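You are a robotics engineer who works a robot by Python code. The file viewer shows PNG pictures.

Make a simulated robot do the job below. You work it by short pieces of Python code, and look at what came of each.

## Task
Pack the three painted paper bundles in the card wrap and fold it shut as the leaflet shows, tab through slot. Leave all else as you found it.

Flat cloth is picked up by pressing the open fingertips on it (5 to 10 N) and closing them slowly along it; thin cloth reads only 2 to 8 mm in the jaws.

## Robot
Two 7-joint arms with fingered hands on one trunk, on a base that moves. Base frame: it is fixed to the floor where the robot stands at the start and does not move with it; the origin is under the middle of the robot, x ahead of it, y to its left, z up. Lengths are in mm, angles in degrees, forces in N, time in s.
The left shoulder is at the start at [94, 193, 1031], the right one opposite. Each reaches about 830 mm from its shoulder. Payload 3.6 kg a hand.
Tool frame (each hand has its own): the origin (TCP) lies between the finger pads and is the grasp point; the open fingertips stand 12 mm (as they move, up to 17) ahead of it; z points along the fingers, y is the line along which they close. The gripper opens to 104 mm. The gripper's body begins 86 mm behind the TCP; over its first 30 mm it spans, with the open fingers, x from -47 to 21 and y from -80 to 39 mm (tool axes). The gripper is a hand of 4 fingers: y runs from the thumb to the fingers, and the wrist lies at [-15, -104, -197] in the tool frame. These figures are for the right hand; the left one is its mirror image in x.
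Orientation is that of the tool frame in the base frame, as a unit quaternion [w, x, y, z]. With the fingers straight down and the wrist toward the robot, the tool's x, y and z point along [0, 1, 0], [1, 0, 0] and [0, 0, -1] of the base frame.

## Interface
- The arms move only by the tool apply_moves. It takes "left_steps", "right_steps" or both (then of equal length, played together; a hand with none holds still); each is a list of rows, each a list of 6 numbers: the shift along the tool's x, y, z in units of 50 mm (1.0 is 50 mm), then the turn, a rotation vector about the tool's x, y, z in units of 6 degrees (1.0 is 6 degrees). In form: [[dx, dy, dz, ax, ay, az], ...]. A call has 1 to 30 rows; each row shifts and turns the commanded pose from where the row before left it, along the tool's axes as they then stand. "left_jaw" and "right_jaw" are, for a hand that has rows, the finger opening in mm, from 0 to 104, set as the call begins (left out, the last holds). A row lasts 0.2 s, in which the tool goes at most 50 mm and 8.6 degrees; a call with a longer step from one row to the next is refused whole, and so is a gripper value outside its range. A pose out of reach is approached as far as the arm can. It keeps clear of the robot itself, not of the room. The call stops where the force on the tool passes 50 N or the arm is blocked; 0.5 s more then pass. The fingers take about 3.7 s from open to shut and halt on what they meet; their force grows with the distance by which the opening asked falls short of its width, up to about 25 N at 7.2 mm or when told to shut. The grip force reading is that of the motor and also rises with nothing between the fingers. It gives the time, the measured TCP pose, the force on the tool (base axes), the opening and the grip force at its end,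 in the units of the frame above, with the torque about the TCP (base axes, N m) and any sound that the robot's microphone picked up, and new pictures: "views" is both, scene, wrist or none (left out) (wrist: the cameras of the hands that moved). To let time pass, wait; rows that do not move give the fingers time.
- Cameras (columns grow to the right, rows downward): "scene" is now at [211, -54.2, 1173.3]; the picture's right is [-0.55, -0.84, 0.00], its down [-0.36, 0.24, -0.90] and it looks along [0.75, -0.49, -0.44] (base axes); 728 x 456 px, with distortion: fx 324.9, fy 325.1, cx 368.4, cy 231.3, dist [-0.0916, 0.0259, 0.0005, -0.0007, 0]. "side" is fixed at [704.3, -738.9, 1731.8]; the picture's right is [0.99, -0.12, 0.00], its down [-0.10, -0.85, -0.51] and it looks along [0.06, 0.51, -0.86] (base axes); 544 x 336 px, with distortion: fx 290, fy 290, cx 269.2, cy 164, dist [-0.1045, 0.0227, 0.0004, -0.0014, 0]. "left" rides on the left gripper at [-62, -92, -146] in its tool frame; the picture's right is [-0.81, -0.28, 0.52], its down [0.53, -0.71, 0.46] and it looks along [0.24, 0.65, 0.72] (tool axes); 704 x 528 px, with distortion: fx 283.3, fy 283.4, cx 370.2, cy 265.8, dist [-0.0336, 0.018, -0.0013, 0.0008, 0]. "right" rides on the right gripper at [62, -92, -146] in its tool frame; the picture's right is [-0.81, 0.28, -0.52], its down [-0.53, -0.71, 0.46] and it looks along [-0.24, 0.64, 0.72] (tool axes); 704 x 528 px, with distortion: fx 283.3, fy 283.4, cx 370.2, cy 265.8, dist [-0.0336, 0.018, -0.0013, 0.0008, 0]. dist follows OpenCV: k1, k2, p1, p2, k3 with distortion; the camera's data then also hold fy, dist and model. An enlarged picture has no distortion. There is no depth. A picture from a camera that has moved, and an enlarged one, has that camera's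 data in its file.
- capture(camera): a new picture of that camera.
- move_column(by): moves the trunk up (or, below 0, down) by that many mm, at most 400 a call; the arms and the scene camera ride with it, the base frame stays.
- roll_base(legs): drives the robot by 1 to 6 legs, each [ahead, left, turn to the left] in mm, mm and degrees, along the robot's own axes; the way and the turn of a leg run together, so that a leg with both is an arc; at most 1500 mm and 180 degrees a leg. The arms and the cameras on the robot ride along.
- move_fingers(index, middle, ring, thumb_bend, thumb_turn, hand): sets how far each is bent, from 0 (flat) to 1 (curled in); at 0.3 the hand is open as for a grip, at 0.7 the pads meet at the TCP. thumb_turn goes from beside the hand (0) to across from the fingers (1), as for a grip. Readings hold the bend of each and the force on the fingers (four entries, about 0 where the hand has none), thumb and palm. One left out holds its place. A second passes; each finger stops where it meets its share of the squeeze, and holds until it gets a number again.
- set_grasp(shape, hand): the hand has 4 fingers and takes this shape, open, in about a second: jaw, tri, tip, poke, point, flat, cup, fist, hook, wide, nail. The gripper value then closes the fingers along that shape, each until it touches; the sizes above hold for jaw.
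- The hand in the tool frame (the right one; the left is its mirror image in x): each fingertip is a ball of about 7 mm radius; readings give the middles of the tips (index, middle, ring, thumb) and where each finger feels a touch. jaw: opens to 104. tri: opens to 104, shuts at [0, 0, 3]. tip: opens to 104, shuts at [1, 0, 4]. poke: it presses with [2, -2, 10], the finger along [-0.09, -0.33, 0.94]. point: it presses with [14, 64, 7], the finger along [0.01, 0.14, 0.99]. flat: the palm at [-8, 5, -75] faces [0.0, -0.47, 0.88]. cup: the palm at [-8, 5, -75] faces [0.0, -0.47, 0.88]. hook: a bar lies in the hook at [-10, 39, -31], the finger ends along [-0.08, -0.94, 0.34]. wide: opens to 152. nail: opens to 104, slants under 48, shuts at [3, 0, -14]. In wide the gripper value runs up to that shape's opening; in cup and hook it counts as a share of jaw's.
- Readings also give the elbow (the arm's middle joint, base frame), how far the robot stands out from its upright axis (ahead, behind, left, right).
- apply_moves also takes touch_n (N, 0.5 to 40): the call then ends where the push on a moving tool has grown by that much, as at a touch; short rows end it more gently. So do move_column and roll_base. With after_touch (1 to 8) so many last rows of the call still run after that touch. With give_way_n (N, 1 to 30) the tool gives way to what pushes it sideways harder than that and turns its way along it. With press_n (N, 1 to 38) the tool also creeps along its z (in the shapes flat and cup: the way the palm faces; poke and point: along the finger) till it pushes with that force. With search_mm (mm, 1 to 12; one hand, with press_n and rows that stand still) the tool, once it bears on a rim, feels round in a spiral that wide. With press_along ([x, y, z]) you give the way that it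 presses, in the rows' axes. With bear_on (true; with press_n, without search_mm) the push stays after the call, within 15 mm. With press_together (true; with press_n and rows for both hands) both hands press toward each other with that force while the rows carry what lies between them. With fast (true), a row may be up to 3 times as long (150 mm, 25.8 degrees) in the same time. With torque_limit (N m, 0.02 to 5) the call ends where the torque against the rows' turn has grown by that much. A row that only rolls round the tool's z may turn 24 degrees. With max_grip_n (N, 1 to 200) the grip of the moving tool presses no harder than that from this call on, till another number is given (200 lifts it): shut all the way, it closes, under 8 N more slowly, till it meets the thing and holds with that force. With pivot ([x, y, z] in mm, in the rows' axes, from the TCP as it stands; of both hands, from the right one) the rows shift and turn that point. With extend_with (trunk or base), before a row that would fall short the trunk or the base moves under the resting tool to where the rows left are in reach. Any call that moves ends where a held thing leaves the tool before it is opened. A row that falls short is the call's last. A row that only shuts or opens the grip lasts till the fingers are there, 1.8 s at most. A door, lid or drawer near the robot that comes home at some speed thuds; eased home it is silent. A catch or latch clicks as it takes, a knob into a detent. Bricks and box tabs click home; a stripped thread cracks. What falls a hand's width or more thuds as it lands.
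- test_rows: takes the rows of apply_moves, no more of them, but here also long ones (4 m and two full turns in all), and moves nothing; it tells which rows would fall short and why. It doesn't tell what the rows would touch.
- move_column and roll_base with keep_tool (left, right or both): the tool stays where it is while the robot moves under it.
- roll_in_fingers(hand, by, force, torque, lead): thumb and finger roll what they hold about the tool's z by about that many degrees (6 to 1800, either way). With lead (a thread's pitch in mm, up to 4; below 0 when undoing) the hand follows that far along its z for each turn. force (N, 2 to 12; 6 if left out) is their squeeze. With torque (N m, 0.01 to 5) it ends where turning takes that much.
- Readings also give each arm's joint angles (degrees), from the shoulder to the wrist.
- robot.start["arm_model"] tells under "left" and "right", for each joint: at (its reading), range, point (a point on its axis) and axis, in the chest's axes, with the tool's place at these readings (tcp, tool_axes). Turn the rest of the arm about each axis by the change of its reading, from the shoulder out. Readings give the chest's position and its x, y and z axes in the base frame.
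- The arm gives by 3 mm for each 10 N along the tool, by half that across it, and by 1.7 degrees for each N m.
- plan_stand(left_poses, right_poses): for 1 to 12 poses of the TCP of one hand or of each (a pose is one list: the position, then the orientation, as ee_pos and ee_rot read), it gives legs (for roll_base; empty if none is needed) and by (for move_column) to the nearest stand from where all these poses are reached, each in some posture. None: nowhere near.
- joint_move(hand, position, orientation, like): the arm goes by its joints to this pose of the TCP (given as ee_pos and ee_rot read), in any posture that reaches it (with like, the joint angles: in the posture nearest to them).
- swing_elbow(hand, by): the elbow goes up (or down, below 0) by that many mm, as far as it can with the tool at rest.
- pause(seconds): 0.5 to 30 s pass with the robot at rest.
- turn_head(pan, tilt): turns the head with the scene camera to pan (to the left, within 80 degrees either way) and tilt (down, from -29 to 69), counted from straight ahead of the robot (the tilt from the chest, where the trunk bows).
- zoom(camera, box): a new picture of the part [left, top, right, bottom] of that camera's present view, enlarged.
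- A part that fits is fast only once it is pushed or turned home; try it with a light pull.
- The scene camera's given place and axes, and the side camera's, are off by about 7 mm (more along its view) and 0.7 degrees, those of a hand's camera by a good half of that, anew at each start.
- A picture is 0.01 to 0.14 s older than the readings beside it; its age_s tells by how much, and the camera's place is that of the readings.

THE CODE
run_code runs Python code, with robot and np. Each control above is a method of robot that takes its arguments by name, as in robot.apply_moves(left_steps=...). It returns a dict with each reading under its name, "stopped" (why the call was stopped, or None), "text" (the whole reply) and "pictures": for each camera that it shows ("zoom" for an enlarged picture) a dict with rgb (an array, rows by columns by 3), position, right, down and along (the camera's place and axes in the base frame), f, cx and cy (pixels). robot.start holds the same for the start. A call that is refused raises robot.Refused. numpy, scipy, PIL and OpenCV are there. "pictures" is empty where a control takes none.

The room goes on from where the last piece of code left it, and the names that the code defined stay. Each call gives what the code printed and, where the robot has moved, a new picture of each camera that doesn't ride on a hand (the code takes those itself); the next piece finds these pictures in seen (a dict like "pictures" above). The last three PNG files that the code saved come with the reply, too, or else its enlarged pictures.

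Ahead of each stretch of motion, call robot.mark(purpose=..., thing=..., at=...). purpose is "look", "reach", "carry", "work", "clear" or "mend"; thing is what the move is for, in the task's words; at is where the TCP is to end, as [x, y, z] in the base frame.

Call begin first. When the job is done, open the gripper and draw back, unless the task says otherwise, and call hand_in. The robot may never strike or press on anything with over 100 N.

Request:
begin()

```text
The code runs in /workdir/runs/start0.
time_s: 0.0
left_ee_pos: [475.4, -94.3, 990.8]
left_ee_rot: [0.0, 0.707, 0.708, 0.0]
left_contact_force: [0.5, 0.1, 0.0]
left_ft_torque: [0.02, -0.03, -0.01]
left_grip_width: 103.8
left_grasp_force: 0.2
left_shape: jaw
left_bend: [0.3, 0.3, 0.3, 0.3, 0.97]
left_finger forces: [0.0, 0.0, 0.0, 0.0, 0.0, 0.1]
left_fingertips: [[-6.2, 58.1, 2.5], [10.9, 59.5, 3.4], [27.7, 60.0, 0.9], [-0.7, -58.9, 2.3]]
left_joint angles: [132.2, 3.7, -66.3, 103.5, 61.7, -115.2, 86.8]
left_elbow: [407.0, 186.3, 1074.6]
right_ee_pos: [298.0, -414.4, 977.0]
right_ee_rot: [-0.001, 0.707, 0.708, -0.001]
right_contact_force: [0.3, 0.2, -0.5]
right_ft_torque: [0.0, -0.03, 0.0]
right_grip_width: 103.9
right_grasp_force: 0.1
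right_shape: jaw
right_bend: [0.3, 0.3, 0.3, 0.3, 0.97]
right_finger forces: [0.1, 0.0, 0.1, 0.1, 0.0, 0.0]
right_fingertips: [[6.6, 58.0, 3.1], [-10.8, 59.5, 4.1], [-27.7, 58.8, 0.0], [0.0, -58.2, 1.8]]
right_joint angles: [-3.3, 64.2, 93.1, 132.9, 96.1, -105.1, 17.7]
right_elbow: [23.8, -483.9, 946.1]
trunk travel left (down, up): [-259.0, 278.0]
robot x, y, heading: [-1.2, 2.1, -0.3]
stands out: [552.0, 291.0, 260.0, 545.0]
chest position: [78.3, 0.4, 1042.5]
chest axes: [[0.8057, 0.0, -0.5923], [0.0, 1.0, 0.0], [0.5923, 0.0, 0.8057]]
head pan, tilt: [-33.1, 25.8]
at 0 s; pictures: scene, side
```

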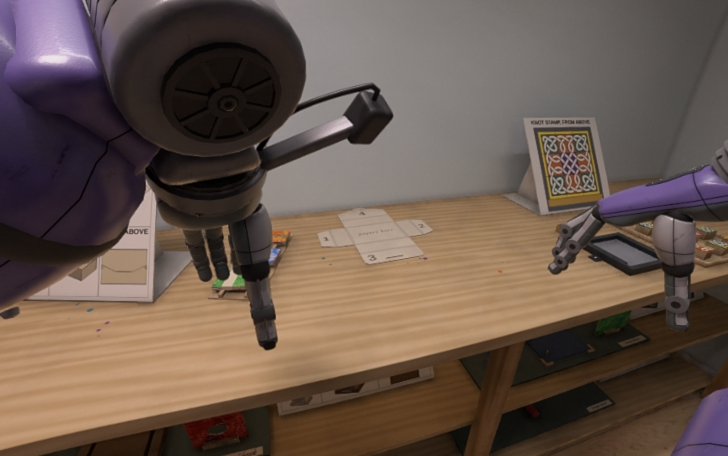

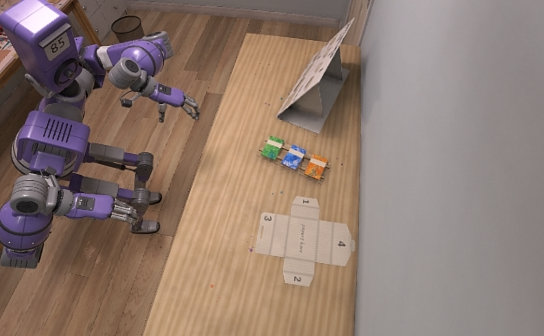

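```python
import json
print(robot.start.keys())
print(json.dumps(robot.start['arm_model'], default=lambda o: o.tolist() if hasattr(o,'tolist') else str(o)))
for k,v in robot.start['pictures'].items():
    print(k,{a:b for a,b in v.items() if a!='rgb'})
z1=robot.zoom(camera='side',box=[240,180,370,300])
z2=robot.zoom(camera='side',box=[250,120,340,190])
z3=robot.zoom(camera='scene',box=[305,190,445,280])
print({a:b for a,b in z1['pictures']['zoom'].items() if a!='rgb'}, z1['pictures']['zoom']['rgb'].shape)
```

```text
dict_keys(['stopped', 'text', 'time_s', 'left_ee_pos', 'left_ee_rot', 'left_contact_force', 'left_ft_torque', 'left_grip_width', 'left_grasp_force', 'left_shape', 'left_bend', 'left_finger forces', 'left_fingertips', 'left_joint angles', 'left_elbow', 'right_ee_pos', 'right_ee_rot', 'right_contact_force', 'right_ft_torque', 'right_grip_width', 'right_grasp_force', 'right_shape', 'right_bend', 'right_finger forces', 'right_fingertips', 'right_joint angles', 'right_elbow', 'trunk travel left (down, up)', 'robot x, y, heading', 'stands out', 'chest position', 'chest axes', 'head pan, tilt', 'pictures', 'arm_model'])
{"left": {"at": [132.18, 3.72, -66.28, 103.51, 61.7, -115.17, 86.78], "range": [[-66.0, 170.0], [-23.0, 147.0], [-147.0, 147.0], [2.0, 144.0], [-164.0, 164.0], [-115.0, 115.0], [-172.0, 172.0]], "point": [[20.0, 124.6, 0.0], [20.0, 192.6, 0.0], [89.2, 198.7, 62.7], [244.1, 186.2, 218.9], [227.4, 98.6, 256.1], [150.5, -78.4, 289.8], [203.2, -78.4, 274.0]], "axis": [[0.0, -1.0, 0.0], [-0.6715, 0.0, 0.741], [-0.7395, -0.0649, -0.6701], [0.6341, -0.4014, -0.6609], [0.3926, 0.9035, -0.1721], [-0.286, -0.0579, -0.9565], [-0.9581, 0.0002, 0.2865]], "slides": [false, false, false, false, false, false, false], "tcp": [351.5, -93.5, 192.8], "tool_axes": [[-0.0003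, 1.0, -0.0017], [0.8054, 0.0013, 0.5927], [0.5927, -0.0011, -0.8054]]}, "right": {"at": [-3.28, 64.17, 93.1, 132.86, 96.15, -105.06, 17.69], "range": [[-66.0, 170.0], [-23.0, 147.0], [-147.0, 147.0], [2.0, 144.0], [-164.0, 164.0], [-115.0, 115.0], [-172.0, 172.0]], "point": [[20.0, -124.6, 0.0], [20.0, -192.6, 0.0], [17.7, -276.9, -40.7], [12.1, -486.1, -109.4], [13.0, -487.0, -12.8], [15.9, -429.5, 174.4], [68.6, -429.5, 158.6]], "axis": [[0.0, -1.0, 0.0], [-0.9984, 0.0, 0.0573], [-0.0249, -0.9001, -0.4349], [-0.9997, 0.0235, 0.0087], [0.0152, 0.2934, 0.9559], [0.0872, -0.9527, 0.291], [0.9579, 0.0, -0.287]], "slides": [false, false, false, false, false, false, false], "tcp": [216.9, -414.5, 77.3], "tool_axes": [[0.0, 1.0, 0.0], [0.8057, 0.0, 0.5923], [0.5923, 0.0, -0.8057]]}}
scene {'position': array([ 211. ,  -54.2, 1173.3]), 'right': array([-0.5459, -0.8378,  0.    ]), 'down': array([-0.3648,  0.2377, -0.9002]), 'along': array([ 0.7543, -0.4915, -0.4354]), 'f': 324.9, 'cx': 368.4, 'cy': 231.3, 'fy': 325.1, 'dist': array([-0.0916,  0.0259,  0.0005, -0.0007,  0.    ]), 'model': 'radial', 'age_s': 0.036}
right {'position': array([ 207.1, -350.3, 1122. ]), 'right': array([ 0.2757, -0.8093,  0.5186]), 'down': array([-0.7128, -0.5341, -0.4546]), 'along': array([ 0.645 , -0.2444, -0.7241]), 'f': 283.3, 'cx': 370.2, 'cy': 265.8, 'fy': 283.4, 'dist': array([-0.0336,  0.018 , -0.0013,  0.0008,  0.    ]), 'model': 'radial', 'age_s': 0.015}
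left {'position': array([ 383.6, -153.5, 1137.7]), 'right': array([-0.2752, -0.8109, -0.5164]), 'down': array([-0.714 ,  0.5321, -0.4551]), 'along': array([ 0.6438,  0.2435, -0.7254]), 'f': 283.3, 'cx': 370.2, 'cy': 265.8, 'fy': 283.4, 'dist': array([-0.0336,  0.018 , -0.0013,  0.0008,  0.    ]), 'model': 'radial', 'age_s': 0.046}
side {'position': array([ 704.3, -738.9, 1731.8]), 'right': array([ 0.9932, -0.1161,  0.    ]), 'down': array([-0.0997, -0.8531, -0.5121]), 'along': array([ 0.0595,  0.5086, -0.859 ]), 'f': 290.0, 'cx': 269.2, 'cy': 164.0, 'fy': 290.0, 'dist': array([-0.1045,  0.0227,  0.0004, -0.0014,  0.    ]), 'model': 'radial', 'age_s': 0.042}
{'position': array([ 704.3, -738.9, 1731.8]), 'right': array([ 0.9932, -0.1161,  0.    ]), 'down': array([-0.0997, -0.8531, -0.5121]), 'along': array([ 0.0595,  0.5086, -0.859 ]), 'f': 771.9, 'cx': 172.1, 'cy': -42.6, 'age_s': 0.042} (333, 544, 3)
at 0 s; pictures: 002_zoom.png, 003_zoom.png, 004_zoom.png
```

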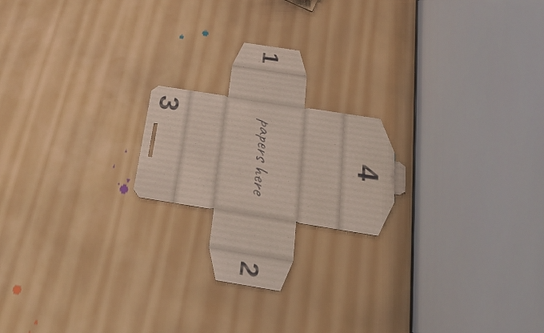

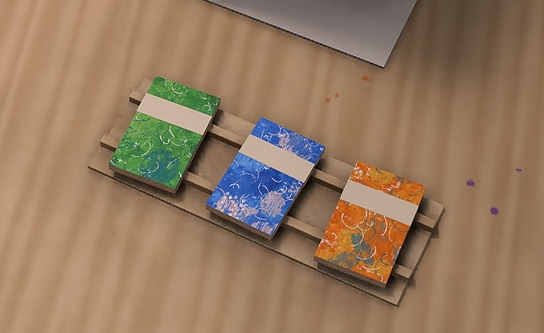

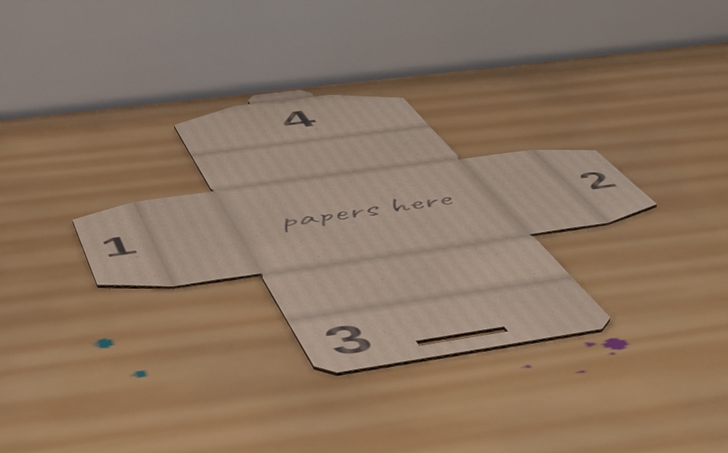

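```python
from PIL import Image
import cv2
def save(p,name):
    Image.fromarray(p['rgb']).save(name)
L0=robot.capture(camera='left')['pictures']['left']; save(L0,'l0.png')
R0=robot.capture(camera='right')['pictures']['right']; save(R0,'r0.png')
z=robot.zoom(camera='scene',box=[10,170,220,320])['pictures']['zoom']; save(z,'z.png')
```

```text
at 0 s; pictures: l0.png, r0.png, z.png
```

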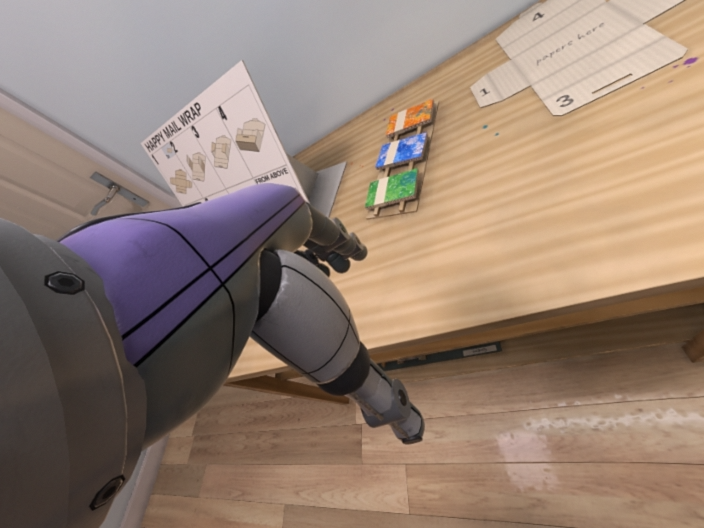

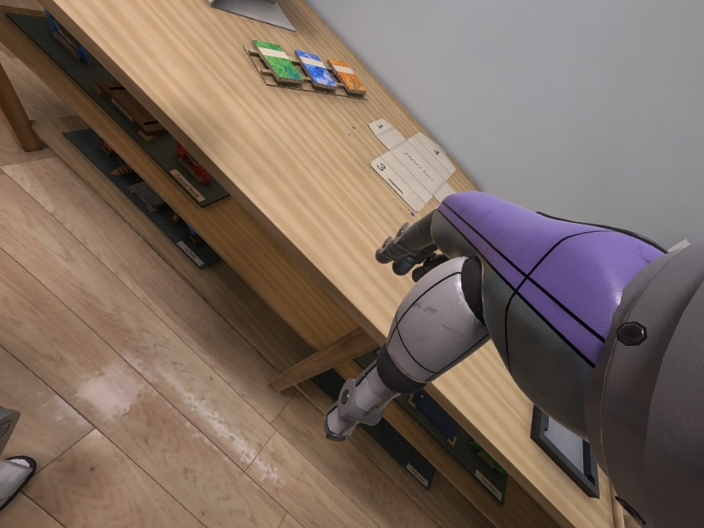

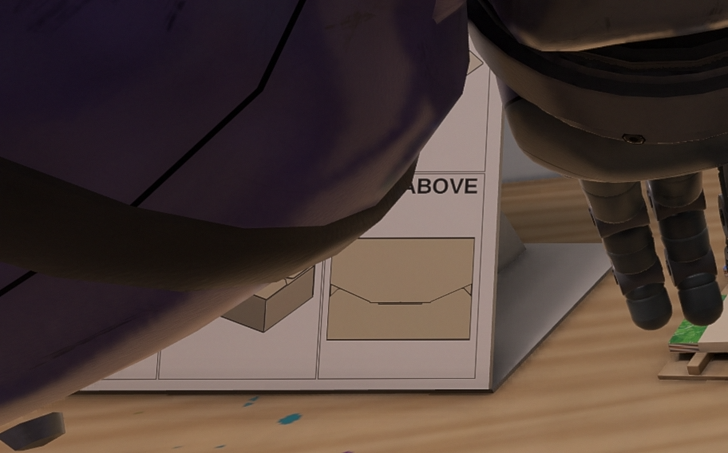

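```python
z=robot.zoom(camera='left',box=[135,55,335,215])['pictures']['zoom']; save(z,'z1.png')
z=robot.zoom(camera='left',box=[340,90,470,230])['pictures']['zoom']; save(z,'z2.png'); zLb=z
z=robot.zoom(camera='left',box=[460,0,704,130])['pictures']['zoom']; save(z,'z3.png'); zLw=z
```

```text
at 0 s; pictures: z1.png, z2.png, z3.png
```

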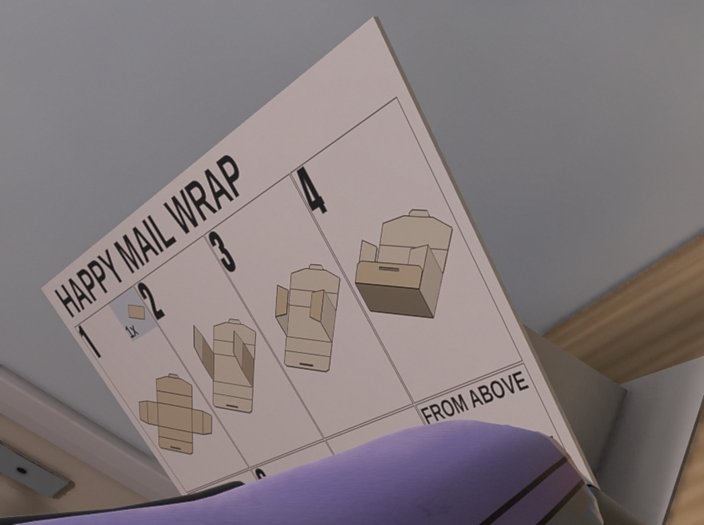

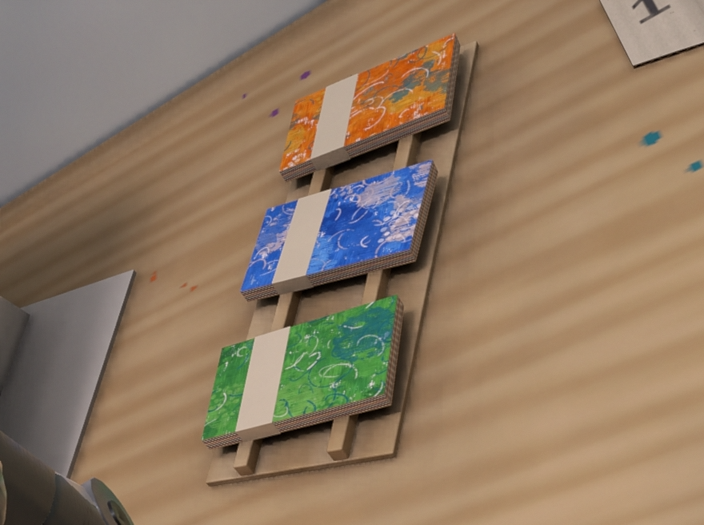

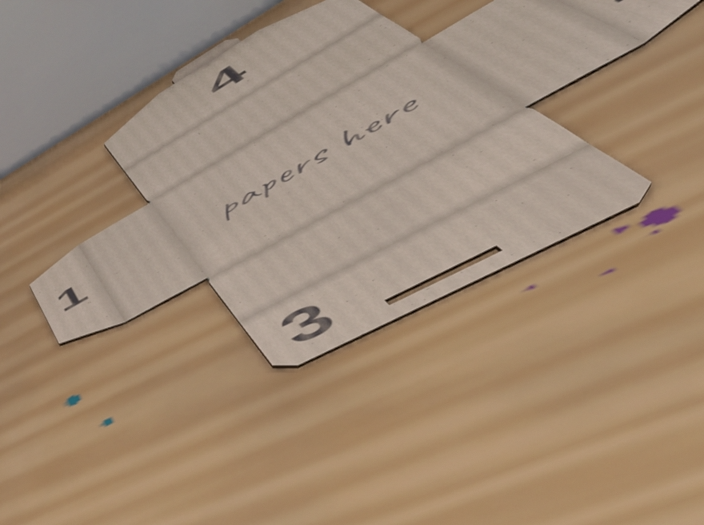

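```python
def ray(p,u,v):
    fy=p.get('fy',p['f'])
    if 'dist' in p and p['dist'] is not None:
        K=np.array([[p['f'],0,p['cx']],[0,fy,p['cy']],[0,0,1]])
        x,y=cv2.undistortPoints(np.array([[[u,v]]],float),K,np.array(p['dist'],float))[0,0]
    else:
        x=(u-p['cx'])/p['f']; y=(v-p['cy'])/fy
    d=np.array(p['along'])+x*np.array(p['right'])+y*np.array(p['down'])
    return np.array(p['position'],float),d/np.linalg.norm(d)
def tri(obs):
    A=np.zeros((3,3));b=np.zeros(3);rs=[]
    for p,u,v in obs:
        o,d=ray(p,u,v);M=np.eye(3)-np.outer(d,d);A+=M;b+=M@o;rs.append((o,M))
    X=np.linalg.solve(A,b)
    return X,[round(float(np.linalg.norm(M@(X-o))),1) for o,M in rs]
def onz(p,u,v,z):
    o,d=ray(p,u,v);return o+d*(z-o[2])/d[2]
def proj(p,X):
    X=np.atleast_2d(X)-p['position']
    c=np.stack([X@p['right'],X@p['down'],X@p['along']],1)
    fy=p.get('fy',p['f'])
    K=np.array([[p['f'],0,p['cx']],[0,fy,p['cy']],[0,0,1]])
    d=np.array(p['dist'],float) if p.get('dist') is not None else np.zeros(5)
    return cv2.projectPoints(c.reshape(-1,1,3),np.zeros(3),np.zeros(3),K,d)[0].reshape(-1,2)
np.set_printoptions(precision=1,suppress=True,linewidth=160)
Sw=z1['pictures']['zoom'];Sb=z2['pictures']['zoom'];Cw=z3['pictures']['zoom']
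pts={'base near-left':[(Sw,229,97),(Cw,262,274),(zLw,208,279)],
'base near-right':[(Sw,214,208),(Cw,531,235),(zLw,527,107)],
'base far-left':[(Sw,306,108),(Cw,213,191),(zLw,148,202)],
'base far-right':[(Sw,296,222),(Cw,459,159),(zLw,421,41)],
'1 near tip':[(Sw,245,42),(Cw,98,286),(zLw,59,344)],
'1 far tip':[(Sw,300,51),(Cw,73,220),(zLw,30,285)],
'4 left':[(Sw,380,119),(Cw,175,126),(zLw,105,146)],
}
for k,o in pts.items(): print(k,*tri(o), tri(o[:2])[0], tri([o[0],o[2]])[0])
pts={'green near-left':[(Sb,155,76),(zLb,202,441)],'green near-right':[(Sb,110,162),(zLb,385,394)],'green far-right':[(Sb,175,189),(zLb,397,295)],'green far-left':[(Sb,220,98),(zLb,221,348)],
'orange far-right':[(Sb,388,281),(zLb,455,33)],'orange near-left':[(Sb,357,161),(zLb,279,171)]}
for k,o in pts.items(): print(k,*tri(o))
```

```text
base near-left [ 813.1 -406.   804.9] [4.5, 3.8, 4.0] [ 814.1 -404.   802.3] [ 813.1 -406.3  809. ]
base near-right [ 773.1 -539.8  807. ] [5.9, 4.7, 4.9] [ 774.6 -537.9  803.3] [ 773.6 -539.5  811.7]
base far-left [ 906.8 -431.6  806.6] [3.8, 4.5, 4.0] [ 907.8 -429.7  803.2] [ 906.4 -431.8  811.2]
base far-right [ 866.4 -565.6  808.2] [4.1, 4.9, 4.6] [ 867.6 -564.1  804. ] [ 866.2 -565.5  813.3]
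1 near tip [ 845.9 -334.1  805.2] [4.6, 4.3, 3.9] [ 846.6 -331.8  802.5] [ 845.7 -334.5  809.7]
1 far tip [ 915.4 -354.3  805.9] [3.5, 3.8, 3.7] [ 916.3 -352.2  803.1] [ 914.8 -354.9  810.1]
4 left [ 994.9 -456.2  806.8] [3.8, 3.9, 3.7] [ 996.3 -454.5  803.8] [ 994.2 -456.4  810.9]
green near-left [786.5 -77.1 824.2] [1.3, 1.3]
green near-right [ 740.2 -158.4  824.6] [3.2, 3.2]
green far-right [ 788.5 -188.2  825.4] [1.8, 1.8]
green far-left [ 836.  -106.3  825.9] [1.3, 1.3]
orange far-right [ 935.2 -289.5  828.2] [3.0, 3.0]
orange near-left [ 934.3 -179.6  827.2] [1.2, 1.2]
at 0 s; pictures: none, as the robot has not moved
```

```python
def ortho(p,z,c,ang,half,res=1.0,grid=50):
    # picture up = direction ang (deg), picture left = ang+90
    a=np.radians(ang);ex=np.array([np.cos(a),np.sin(a),0]);ey=np.array([-np.sin(a),np.cos(a),0])
    hx,hy=half
    H=int(2*hx*res);W=int(2*hy*res)
    vv,uu=np.mgrid[0:H,0:W]
    X=np.array([c[0],c[1],z])+(hx-vv.reshape(-1,1)/res)*ex+(hy-uu.reshape(-1,1)/res)*ey
    uv=proj(p,X).astype(np.float32)
    im=cv2.remap(p['rgb'],uv[:,0].reshape(H,W),uv[:,1].reshape(H,W),cv2.INTER_CUBIC)
    im=np.ascontiguousarray(im)
    if grid:
        ov=im.copy()
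        for g in np.arange(-(hx//grid)*grid,hx+1,grid):
            v=int(round((hx-g)*res));cv2.line(ov,(0,v),(W,v),(0,255,255),1);cv2.putText(im,str(int(g)),(2,v-2),0,0.4,(255,255,0),1);cv2.putText(ov,str(int(g)),(2,v-2),0,0.4,(255,255,0),1)
        for g in np.arange(-(hy//grid)*grid,hy+1,grid):
            u=int(round((hy-g)*res));cv2.line(ov,(u,0),(u,H),(0,255,255),1);cv2.putText(im,str(int(g)),(u+2,12),0,0.4,(255,255,0),1);cv2.putText(ov,str(int(g)),(u+2,12),0,0.4,(255,255,0),1)
        im=cv2.addWeighted(im,0.75,ov,0.25,0)
    return im
S0=robot.start['pictures']['side'];C0=robot.start['pictures']['scene']
Image.fromarray(ortho(S0,803,[600,-300],0,(600,700),0.7,100)).save('o1.png')
Image.fromarray(ortho(Sw,804,[840,-486],-16.5,(220,180),2.2,20)).save('o2.png')
Image.fromarray(ortho(Cw,804,[840,-486],-16.5,(220,180),2.2,20)).save('o3.png')
```

```text
at 0 s; pictures: o1.png, o2.png, o3.png
```

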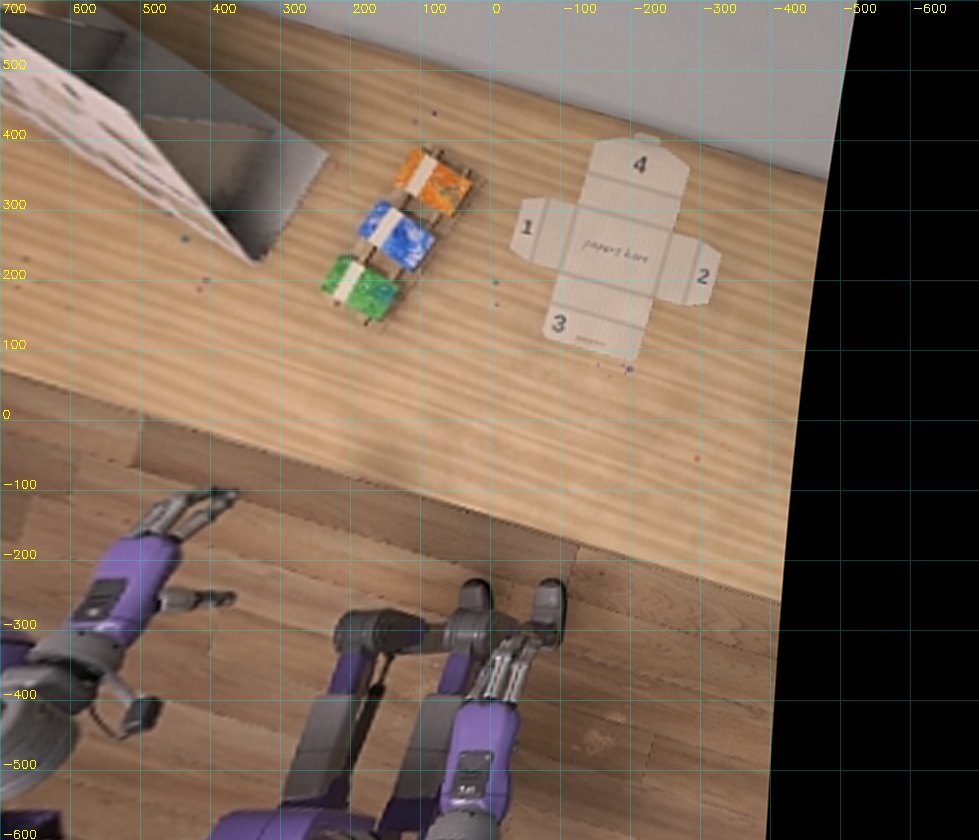

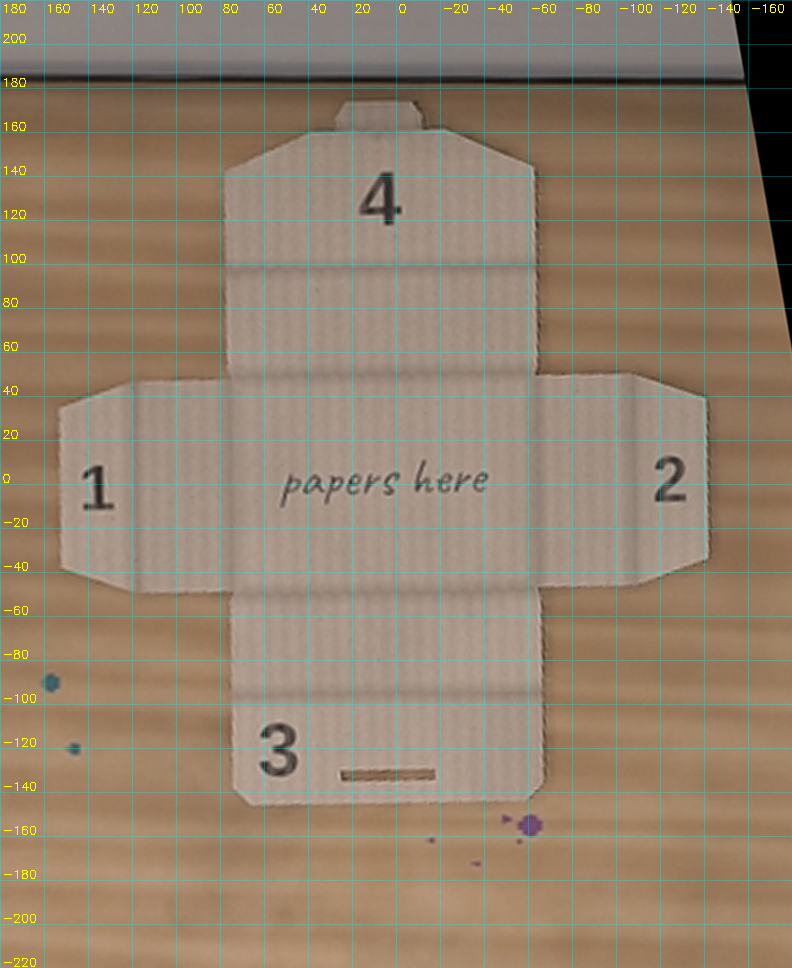

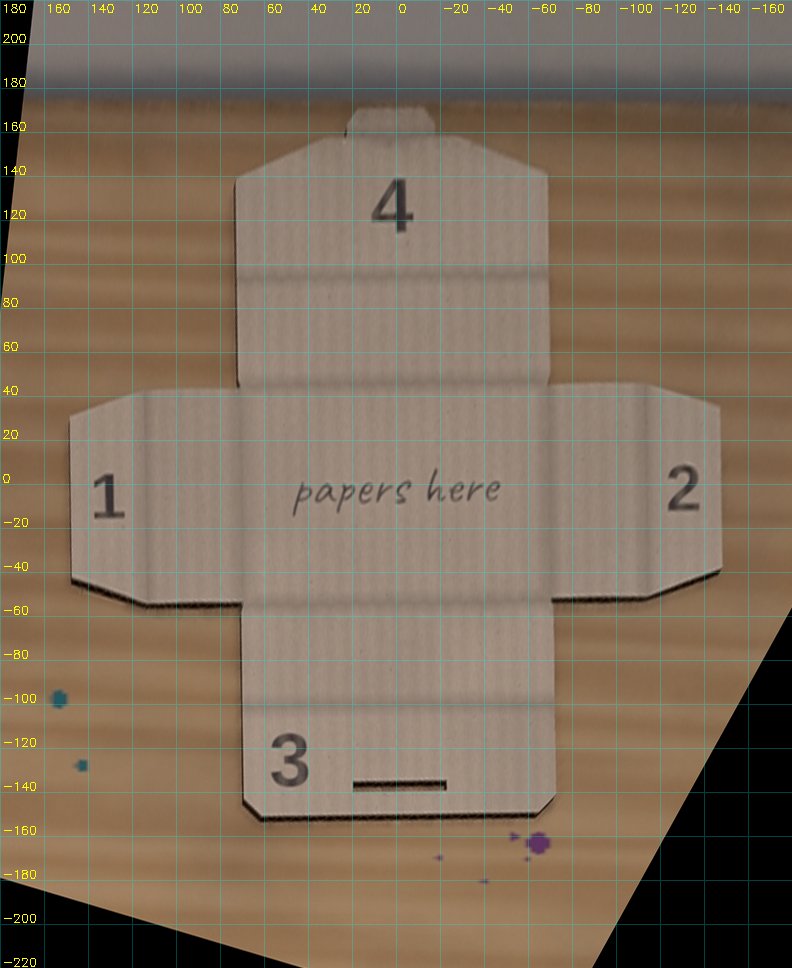

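```python
def zm(cam,box,name=None,up=1):
    p=robot.zoom(camera=cam,box=[int(b) for b in box])['pictures']['zoom']
    if name:
        im=Image.fromarray(p['rgb'])
        if up!=1: im=im.resize((int(im.width*up),int(im.height*up)),Image.LANCZOS)
        im.save(name)
    return p
a=zm('scene',[530,200,651,290],'a.png',1.4)
b=zm('left',[340,360,457,448],'b.png',1.4)
c=zm('right',[355,115,472,220],'c.png',1.4)
for uv,z in [((160,197),30),((158,227),30),((152,165),400),((152,165),450)]:
    X=onz(S0,*uv,z);print(X, X[0]*.957-X[1]*.289)
```

```text
[ 90.  103.5  30. ] 56.188990917688585
[ 91.  -99.9  30. ] 115.90220884909908
[165.2 117.2 400. ] 124.20295485684125
[185.4  85.1 450. ] 152.86169660271742
at 0 s; pictures: a.png, b.png, c.png
```

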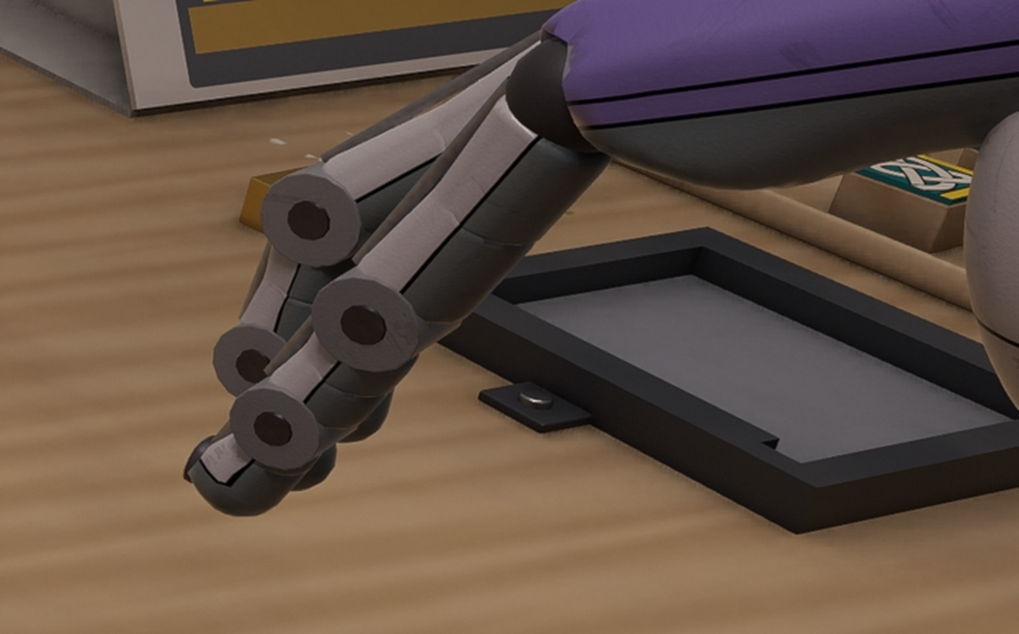

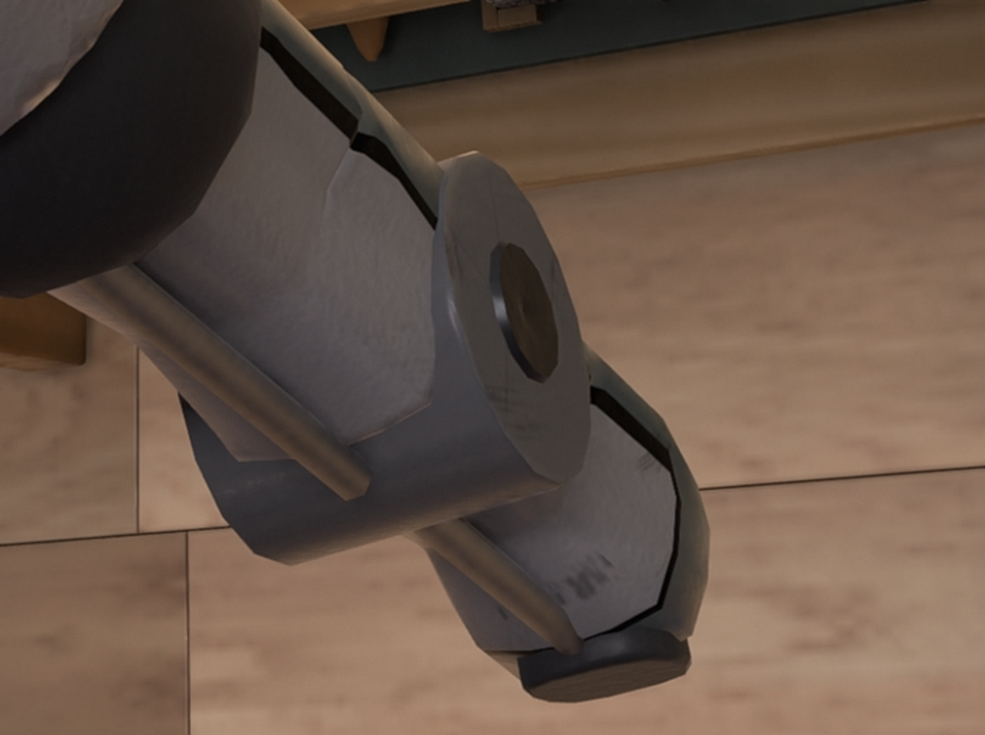

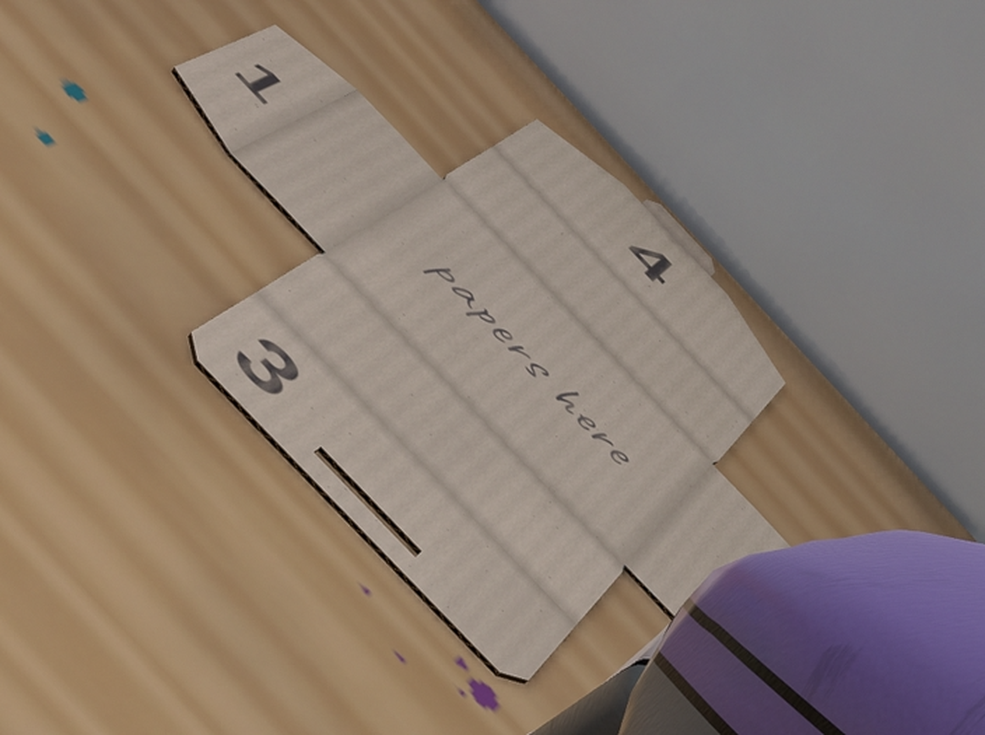

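```python
from scipy.spatial.transform import Rotation as Rot, Slerp
TH=np.radians(-16.6)
RT=Rot.from_euler('z',TH).as_matrix()   # table frame -> base
def T2B(p): return RT@np.array(p,float)
def B2T(p): return RT.T@np.array(p,float)
def q2R(q): return Rot.from_quat([q[1],q[2],q[3],q[0]]).as_matrix()
def R2q(R):
    q=Rot.from_matrix(R).as_quat();return [q[3],q[0],q[1],q[2]]
DOWN=np.array([[0,1,0],[1,0,0],[0,0,-1.]]).T
def ori(yaw=0,pitch=0,roll=0):
    # table frame; yaw: tool y heading; pitch>0: fingers point forward (wrist lower); roll about tool y
    return Rot.from_euler('z',yaw,degrees=True).as_matrix()@Rot.from_euler('y',-pitch,degrees=True).as_matrix()@DOWN@Rot.from_euler('y',roll,degrees=True).as_matrix()
print(ori(0,30).T)
for n,uv,z in [('ink',(583,246),805),('ink2',(630,275),803),('leg',(505,345),770),('leaf2',(541,214),803),('leaf2 stand',(503,194),803),('edge',(300,387),803),('edge',(600,312),803),('back',(450,199),803),('leaf',(152,302),803)]:
    print(n,B2T(onz(C0,*uv,z)))
k=zm('side',[60,120,200,250],'a.png',1.5)
def pose7(p,R): return list(T2B(p))+R2q(RT@R)
print(robot.plan_stand(left_poses=[pose7([963,42,820],ori(-15)),pose7([792,98,820],ori(-15)),pose7([800,-250,815],ori(0)),pose7([800,-100,815],ori(-90,30))],
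 right_poses=[pose7([944,-226,815],ori(0)),pose7([800,-400,815],ori(90,30)),pose7([650,-250,815],ori(0,30)),pose7([960,-250,815],ori(0,-15))])['text'])
```

```text
[[ 0.   1.   0. ]
 [ 0.9  0.   0.5]
 [ 0.5  0.  -0.9]]
ink [ 718.  -692.6  805. ]
ink2 [ 587.3 -685.8  803. ]
leg [ 531.7 -324.2  770. ]
leaf2 [ 919.1 -745.   803. ]
leaf2 stand [1106.3 -747.8  803. ]
edge [521.7  13.2 803. ]
edge [ 517.2 -512.3  803. ]
back [1111.3 -539.1  803. ]
leaf [777.2 261.8 803. ]
legs: [[225.0, -300.0, 0.0], [0.0, 0.0, -15.0]]
by: 100.0
at 0 s; pictures: scene, side, a.png
```

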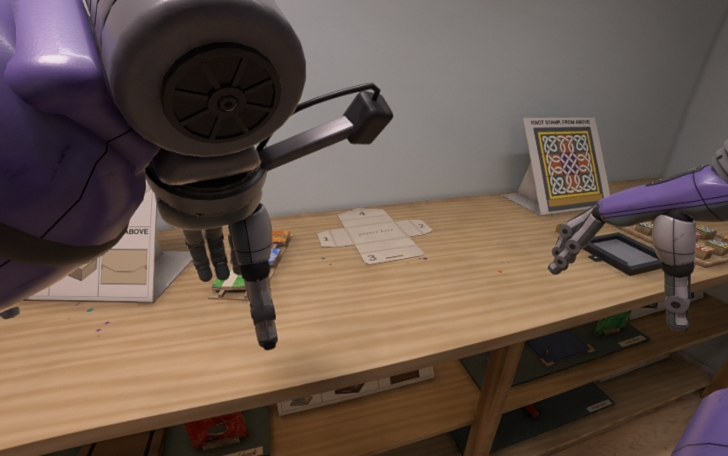

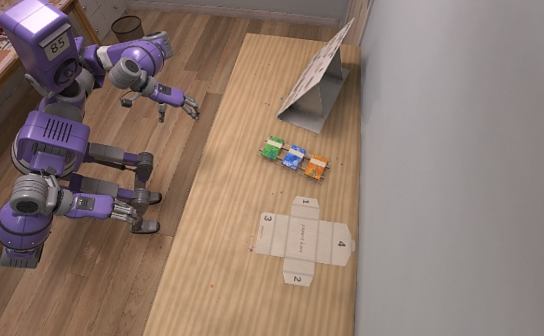

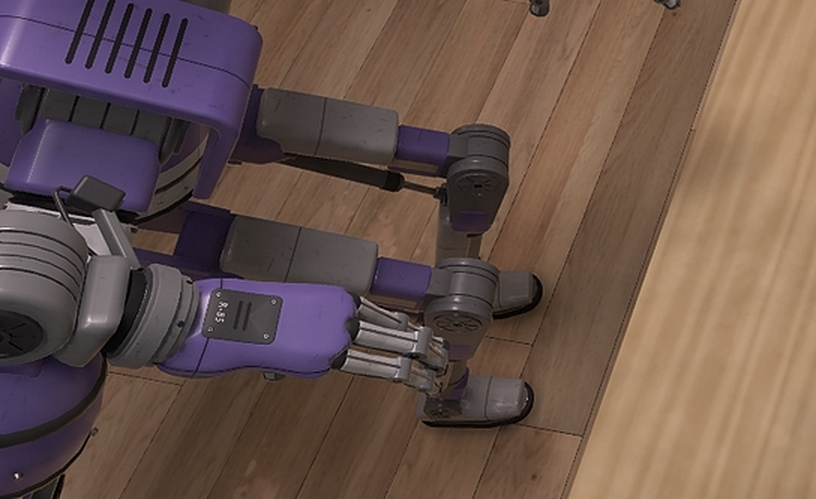

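```python
tgt=T2B([290,-225,0])
robot.mark(purpose='reach',thing='card wrap',at=list(T2B([765,-320,1090])))
r=robot.move_column(by=100)
print(r['text'])
x,y,h=r['robot x, y, heading']
th=np.radians(-16.6-h)
D=Rot.from_euler('z',-np.radians(h)-th/2).as_matrix()@(tgt-[x,y,0])/np.sinc(th/2/np.pi)
r=robot.roll_base(legs=[[float(D[0]),float(D[1]),float(np.degrees(th))]])
print(r['text'])
```

```text
time_s: 1.7
left_ee_pos: [476.5, -94.6, 1088.5]
left_ee_rot: [-0.001, 0.706, 0.708, 0.0]
left_contact_force: [0.1, 0.0, 0.3]
left_ft_torque: [0.04, 0.02, 0.02]
left_grip_width: 103.8
left_grasp_force: 0.1
left_shape: jaw
left_bend: [0.3, 0.3, 0.3, 0.3, 0.97]
left_finger forces: [0.1, 0.1, 0.0, 0.1, 0.1, 0.0]
left_fingertips: [[-6.2, 58.1, 2.5], [10.9, 59.5, 3.4], [27.7, 60.0, 0.9], [-0.7, -58.9, 2.3]]
left_joint angles: [125.9, 3.1, -65.0, 99.9, 59.1, -114.9, 82.6]
left_elbow: [388.1, 184.4, 1164.4]
right_ee_pos: [298.8, -415.9, 1076.5]
right_ee_rot: [-0.001, 0.707, 0.708, 0.001]
right_contact_force: [-0.8, -0.6, 0.9]
right_ft_torque: [-0.01, 0.0, -0.03]
right_grip_width: 103.9
right_grasp_force: 0.0
right_shape: jaw
right_bend: [0.3, 0.3, 0.3, 0.3, 0.97]
right_finger forces: [0.1, 0.0, 0.0, 0.1, 0.0, 0.0]
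right_fingertips: [[6.6, 58.0, 3.1], [-10.8, 59.5, 4.1], [-27.7, 58.8, 0.0], [0.0, -58.2, 1.8]]
right_joint angles: [13.8, 65.7, 75.3, 131.1, 91.4, -112.9, 19.0]
right_elbow: [53.5, -486.8, 1025.4]
trunk travel left (down, up): [-359.0, 178.0]
robot x, y, heading: [-1.2, 2.1, -0.3]
stands out: [552.0, 271.0, 260.0, 551.0]
chest position: [59.9, -0.1, 1136.3]
chest axes: [[0.8564, 0.0, -0.5164], [0.0, 1.0, 0.0001], [0.5164, -0.0001, 0.8564]]
head pan, tilt: [-33.1, 25.8]
time_s: 5.0
left_ee_pos: [643.7, -523.7, 1089.2]
left_ee_rot: [-0.001, 0.801, 0.598, 0.001]
left_contact_force: [-0.2, -0.4, -0.4]
left_ft_torque: [0.01, -0.02, -0.02]
left_grip_width: 103.8
left_grasp_force: 0.1
left_shape: jaw
left_bend: [0.3, 0.3, 0.3, 0.3, 0.97]
left_finger forces: [0.1, 0.0, 0.1, 0.0, 0.0, 0.1]
left_fingertips: [[-6.2, 58.1, 2.5], [10.9, 59.5, 3.4], [27.7, 60.0, 0.9], [-0.7, -58.9, 2.3]]
left_joint angles: [126.0, 3.2, -64.9, 100.0, 59.2, -115.0, 82.6]
left_elbow: [641.8, -233.7, 1169.2]
right_ee_pos: [383.3, -782.8, 1076.3]
right_ee_rot: [0.001, 0.802, 0.598, 0.001]
right_contact_force: [0.1, 0.4, -0.5]
right_ft_torque: [0.02, 0.0, 0.01]
right_grip_width: 103.9
right_grasp_force: 0.1
right_shape: jaw
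right_bend: [0.3, 0.3, 0.3, 0.3, 0.97]
right_finger forces: [0.0, 0.0, 0.0, 0.0, 0.0, 0.0]
right_fingertips: [[6.6, 58.0, 3.1], [-10.8, 59.5, 4.1], [-27.7, 58.8, 0.0], [0.0, -58.2, 1.8]]
right_joint angles: [13.8, 65.9, 75.4, 131.1, 91.4, -112.8, 19.1]
right_elbow: [127.7, -782.0, 1025.3]
trunk travel left (down, up): [-359.0, 177.0]
robot x, y, heading: [214.1, -300.6, -16.5]
stands out: [552.0, 271.0, 260.0, 552.0]
chest position: [272.4, -317.5, 1137.1]
chest axes: [[0.8208, -0.2438, -0.5166], [0.2848, 0.9586, 0.0002], [0.4951, -0.1473, 0.8562]]
head pan, tilt: [-33.1, 25.8]
at 5 s; pictures: scene, side
```

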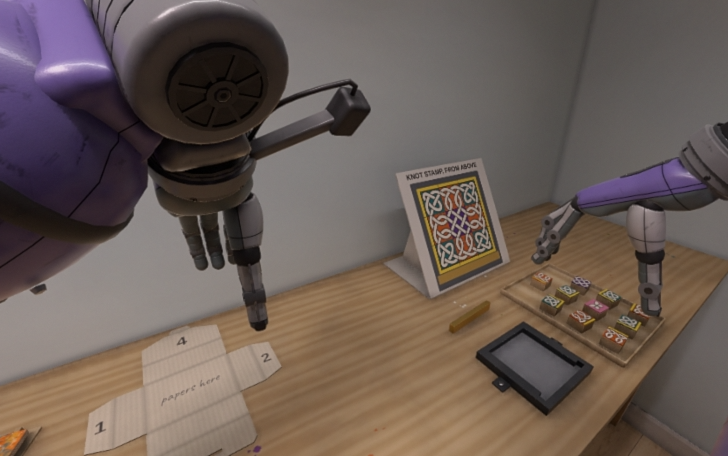

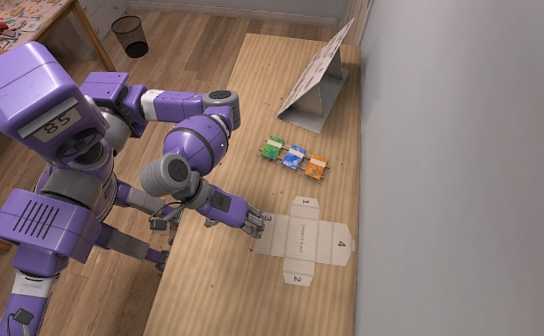

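```python
last=r
AM=robot.start['arm_model']
def cur(h,r=None):
    r=r or last
    return B2T(r[h+'_ee_pos']), RT.T@q2R(r[h+'_ee_rot'])
def tips(h,r=None):
    r=r or last
    p,R=cur(h,r);return p+np.array(r[h+'_fingertips'])@R.T
def rows_from(p,R,poses):
    out=[]
    for q,Q in poses:
        out.append([float(x) for x in list(R.T@(np.array(q)-p)/50)+list(Rot.from_matrix(R.T@Q).as_rotvec(degrees=True)/6)])
        p,R=np.array(q,float),Q
    return out
def path(start,wps,step=35,astep=7,n=None,ease=True):
    P=[np.array(start[0],float)]+[np.array(w[0],float) for w in wps];Rs=[start[1]]
    for w in wps: Rs.append(w[1] if w[1] is not None else Rs[-1])
    c=[max(np.linalg.norm(P[i+1]-P[i])/step,np.degrees(Rot.from_matrix(Rs[i].T@Rs[i+1]).magnitude())/astep,1e-4) for i in range(len(P)-1)]
    s=np.r_[0,np.cumsum(c)]
    if n is None: n=max(1,int(np.ceil(s[-1]-1e-6)))
    t=np.arange(1,n+1)/n*s[-1];t[-1]=s[-1]
    sl=Slerp(s,Rot.from_matrix(np.array(Rs)))
    P=np.array(P)
    return [(np.array([np.interp(x,s,P[:,k]) for k in range(3)]),sl(min(x,s[-1])).as_matrix()) for x in t]
def plan(left=None,right=None,step=35,astep=7,n=None,start=None):
    W={h:w for h,w in (('left',left),('right',right)) if w}
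    st={h:(start or {}).get(h) or cur(h) for h in W}
    if n is None: n=max(len(path(st[h],w,step,astep)) for h,w in W.items())
    return {h+'_steps':rows_from(*st[h],path(st[h],w,step,astep,n)) for h,w in W.items()}
def ypr(R):
    e=Rot.from_matrix(R@DOWN.T).as_euler('ZYX',degrees=True);return np.array([e[0],-e[1],e[2]])
def show(hs=('left','right'),r=None,full=False):
    r=r or last
    print('t',r['time_s'],'stopped:',r['stopped'], [l for l in r['text'].split('\n') if not l.startswith(('left_','right_','time_s','trunk','robot x','stands','chest','head'))])
    for h in hs:
        p,R=cur(h,r)
        print(' ',h,'p',p,'ypr',ypr(R),'F',B2T(r[h+'_contact_force']),'w',r[h+'_grip_width'],'g',r[h+'_grasp_force'],'ff',r[h+'_finger forces'],'elbow',B2T(r[h+'_elbow']))
        print('    tips',tips(h,r).round(1).tolist(),'q',r[h+'_joint angles'])
        for k in r:
            if k.startswith(h) and k not in robot.start: print('   ',k,r[k])
def go(left=None,right=None,step=35,astep=7,n=None,start=None,quiet=False,**kw):
    global last
    rows=plan(left,right,step,astep,n,start)
    last=robot.apply_moves(**rows,**kw)
    if not quiet: show([k[:-6] for k in rows])
    return last
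def fk(h,q,r=None):
    r=r or last
    m=AM[h];T=np.eye(4);pts=[]
    for i in range(7):
        a=np.array(m['axis'][i]);a/=np.linalg.norm(a);o=np.array(m['point'][i])
        pts.append((T@np.r_[o,1])[:3])
        R=Rot.from_rotvec(a*np.radians(q[i]-m['at'][i])).as_matrix()
        A=np.eye(4);A[:3,:3]=R;A[:3,3]=o-R@o;T=T@A
    C=RT.T@np.array(r['chest axes']).T;c=B2T(r['chest position'])
    return c+C@(T@np.r_[m['tcp'],1])[:3], C@T[:3,:3]@np.array(m['tool_axes']).T, np.array(pts)@C.T+c
from scipy.optimize import least_squares
def ik(h,p,R,q0,ez=None,w=0.02):
    lo,hi=np.array(AM[h]['range']).T
    def f(q):
        a,A,P=fk(h,q)
        e=np.r_[a-p,3*Rot.from_matrix(A.T@R).as_rotvec(degrees=True),w*(q-q0)]
        return e if ez is None else np.r_[e,0.1*(P[3,2]-ez)]
    s=least_squares(f,np.clip(q0,lo+1,hi-1),bounds=(lo,hi))
    return s.x,np.linalg.norm(s.fun[:6]),fk(h,s.x)[2][3]
for h in('left','right'):
    a=fk(h,last[h+'_joint angles']);print(a[0],cur(h)[0],a[2][3],B2T(last[h+'_elbow']),a[2][1])
robot.mark(purpose='look',thing='card wrap',at=list(last['right_ee_pos']))
last=robot.turn_head(pan=10,tilt=40)
print(last['pictures']['scene']['along'],last['head pan, tilt'])
pl=plan(left=[([790,98,930],ori(-15))],right=[([700,-480,1020],ori(10)),([900,-250,900],ori(20))])
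print(robot.test_rows(**pl)['text'])
```

```text
[ 767.  -318.9 1089.9] [ 766.5 -318.  1089.2] [ 679.5  -42.5 1165.8] [ 681.8  -40.6 1169.2] [ 368.7  -33.8 1126.8]
[ 590.5 -641.  1077.3] [ 591.  -640.7 1076.3] [ 346.1 -715.4 1027.5] [ 345.8 -712.9 1025.3] [ 369.1 -419.  1126.7]
[ 0.8 -0.1 -0.6] [10.0, 40.0]
right hand would fall short: row 16 (row 16: joint 1, 2 at its end (1 is at the shoulder); short by 24.0 mm and 1.0 degrees; the last pose is in reach with the trunk moved by 50.0 mm; with extend_with the robot looks for a place from which the rows are in reach)
left fingertips at the last pose, as now bent (base frame): [[831.0, -168.0, 927.0], [841.0, -154.0, 926.0], [851.0, -140.0, 930.0], [734.0, -102.0, 928.0]]
right fingertips at the last pose, as now bent (base frame): [[848.0, -487.0, 898.0], [850.0, -504.0, 897.0], [851.0, -521.0, 901.0], [732.0, -500.0, 899.0]]
at 7 s; pictures: scene, side
```

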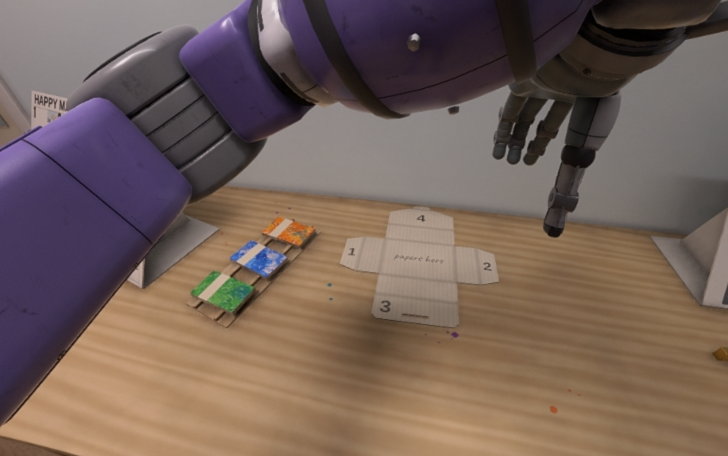

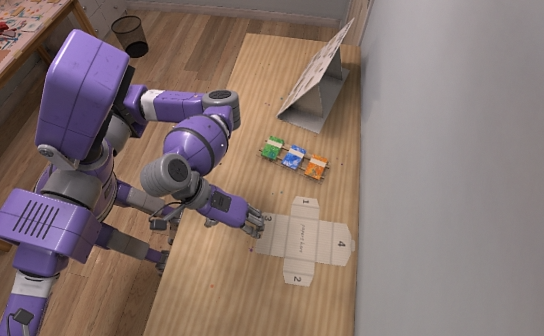

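```python
Cb=zm('scene',[178,210,328,330],'a.png',1.0)
Cw2=zm('scene',[330,200,510,335])
Image.fromarray(ortho(Cw2,804,T2B([944,-226,0]),-16.6,(200,180),2.2,20)).save('o2.png')
Image.fromarray(np.hstack([ortho(p,824,T2B([880,70,0]),-16.6,(160,100),2.5,20) for p in (Cb,Sb,zLb)])).save('o3.png')
print(ik('right',[900,-250,900],ori(20),np.array(last['right_joint angles'])))
for w in ([([900,-250,900],ori(20))],[([900,-250,900],ori(0))],[([900,-250,900],ori(10,15))],[([860,-250,880],ori(0,0))],[([750,-520,950],ori(10)),([900,-250,880],ori(20))]):
    print(robot.test_rows(**plan(right=w))['text'].split('\n')[0])
```

```text
(array([-63.5, 147. ,  90. ,  97. ,  57. , -59.4,  52.4]), np.float64(13.290233076515047), array([ 645.8, -564.1, 1104.7]))
right hand would fall short: row 13, 14, 15, 16 (row 13: the arm would meet the other arm; short by 11.0 mm and 0.0 degrees; the last pose is in reach with the trunk moved by 50.0 mm; with extend_with the robot looks for a place from which the rows are in reach)
right hand would fall short: row 12, 13, 14, 15, 16 (row 12: the arm would meet the other arm; short by 15.0 mm and 0.0 degrees; the last pose is in reach with the trunk moved by 50.0 mm; with extend_with the robot looks for a place from which the rows are in reach)
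right hand would fall short: row 13, 14, 15, 16 (row 13: the arm would meet the other arm; short by 18.0 mm and 1.0 degrees; another posture of the arm reaches the last pose; with extend_with the robot looks for a place from which the rows are in reach)
right hand would fall short: row 12, 13, 14, 15 (row 12: the arm would meet the other arm; short by 33.0 mm and 0.0 degrees; another posture of the arm reaches the last pose; with extend_with the robot looks for a place from which the rows are in reach)
right hand would fall short: row 15, 16 (row 15: the arm would meet the other arm; short by 35.0 mm and 1.0 degrees; the last pose is in reach with the trunk moved by 50.0 mm; with extend_with the robot looks for a place from which the rows are in reach)
at 7 s; pictures: scene, side, a.png, o2.png, o3.png
```

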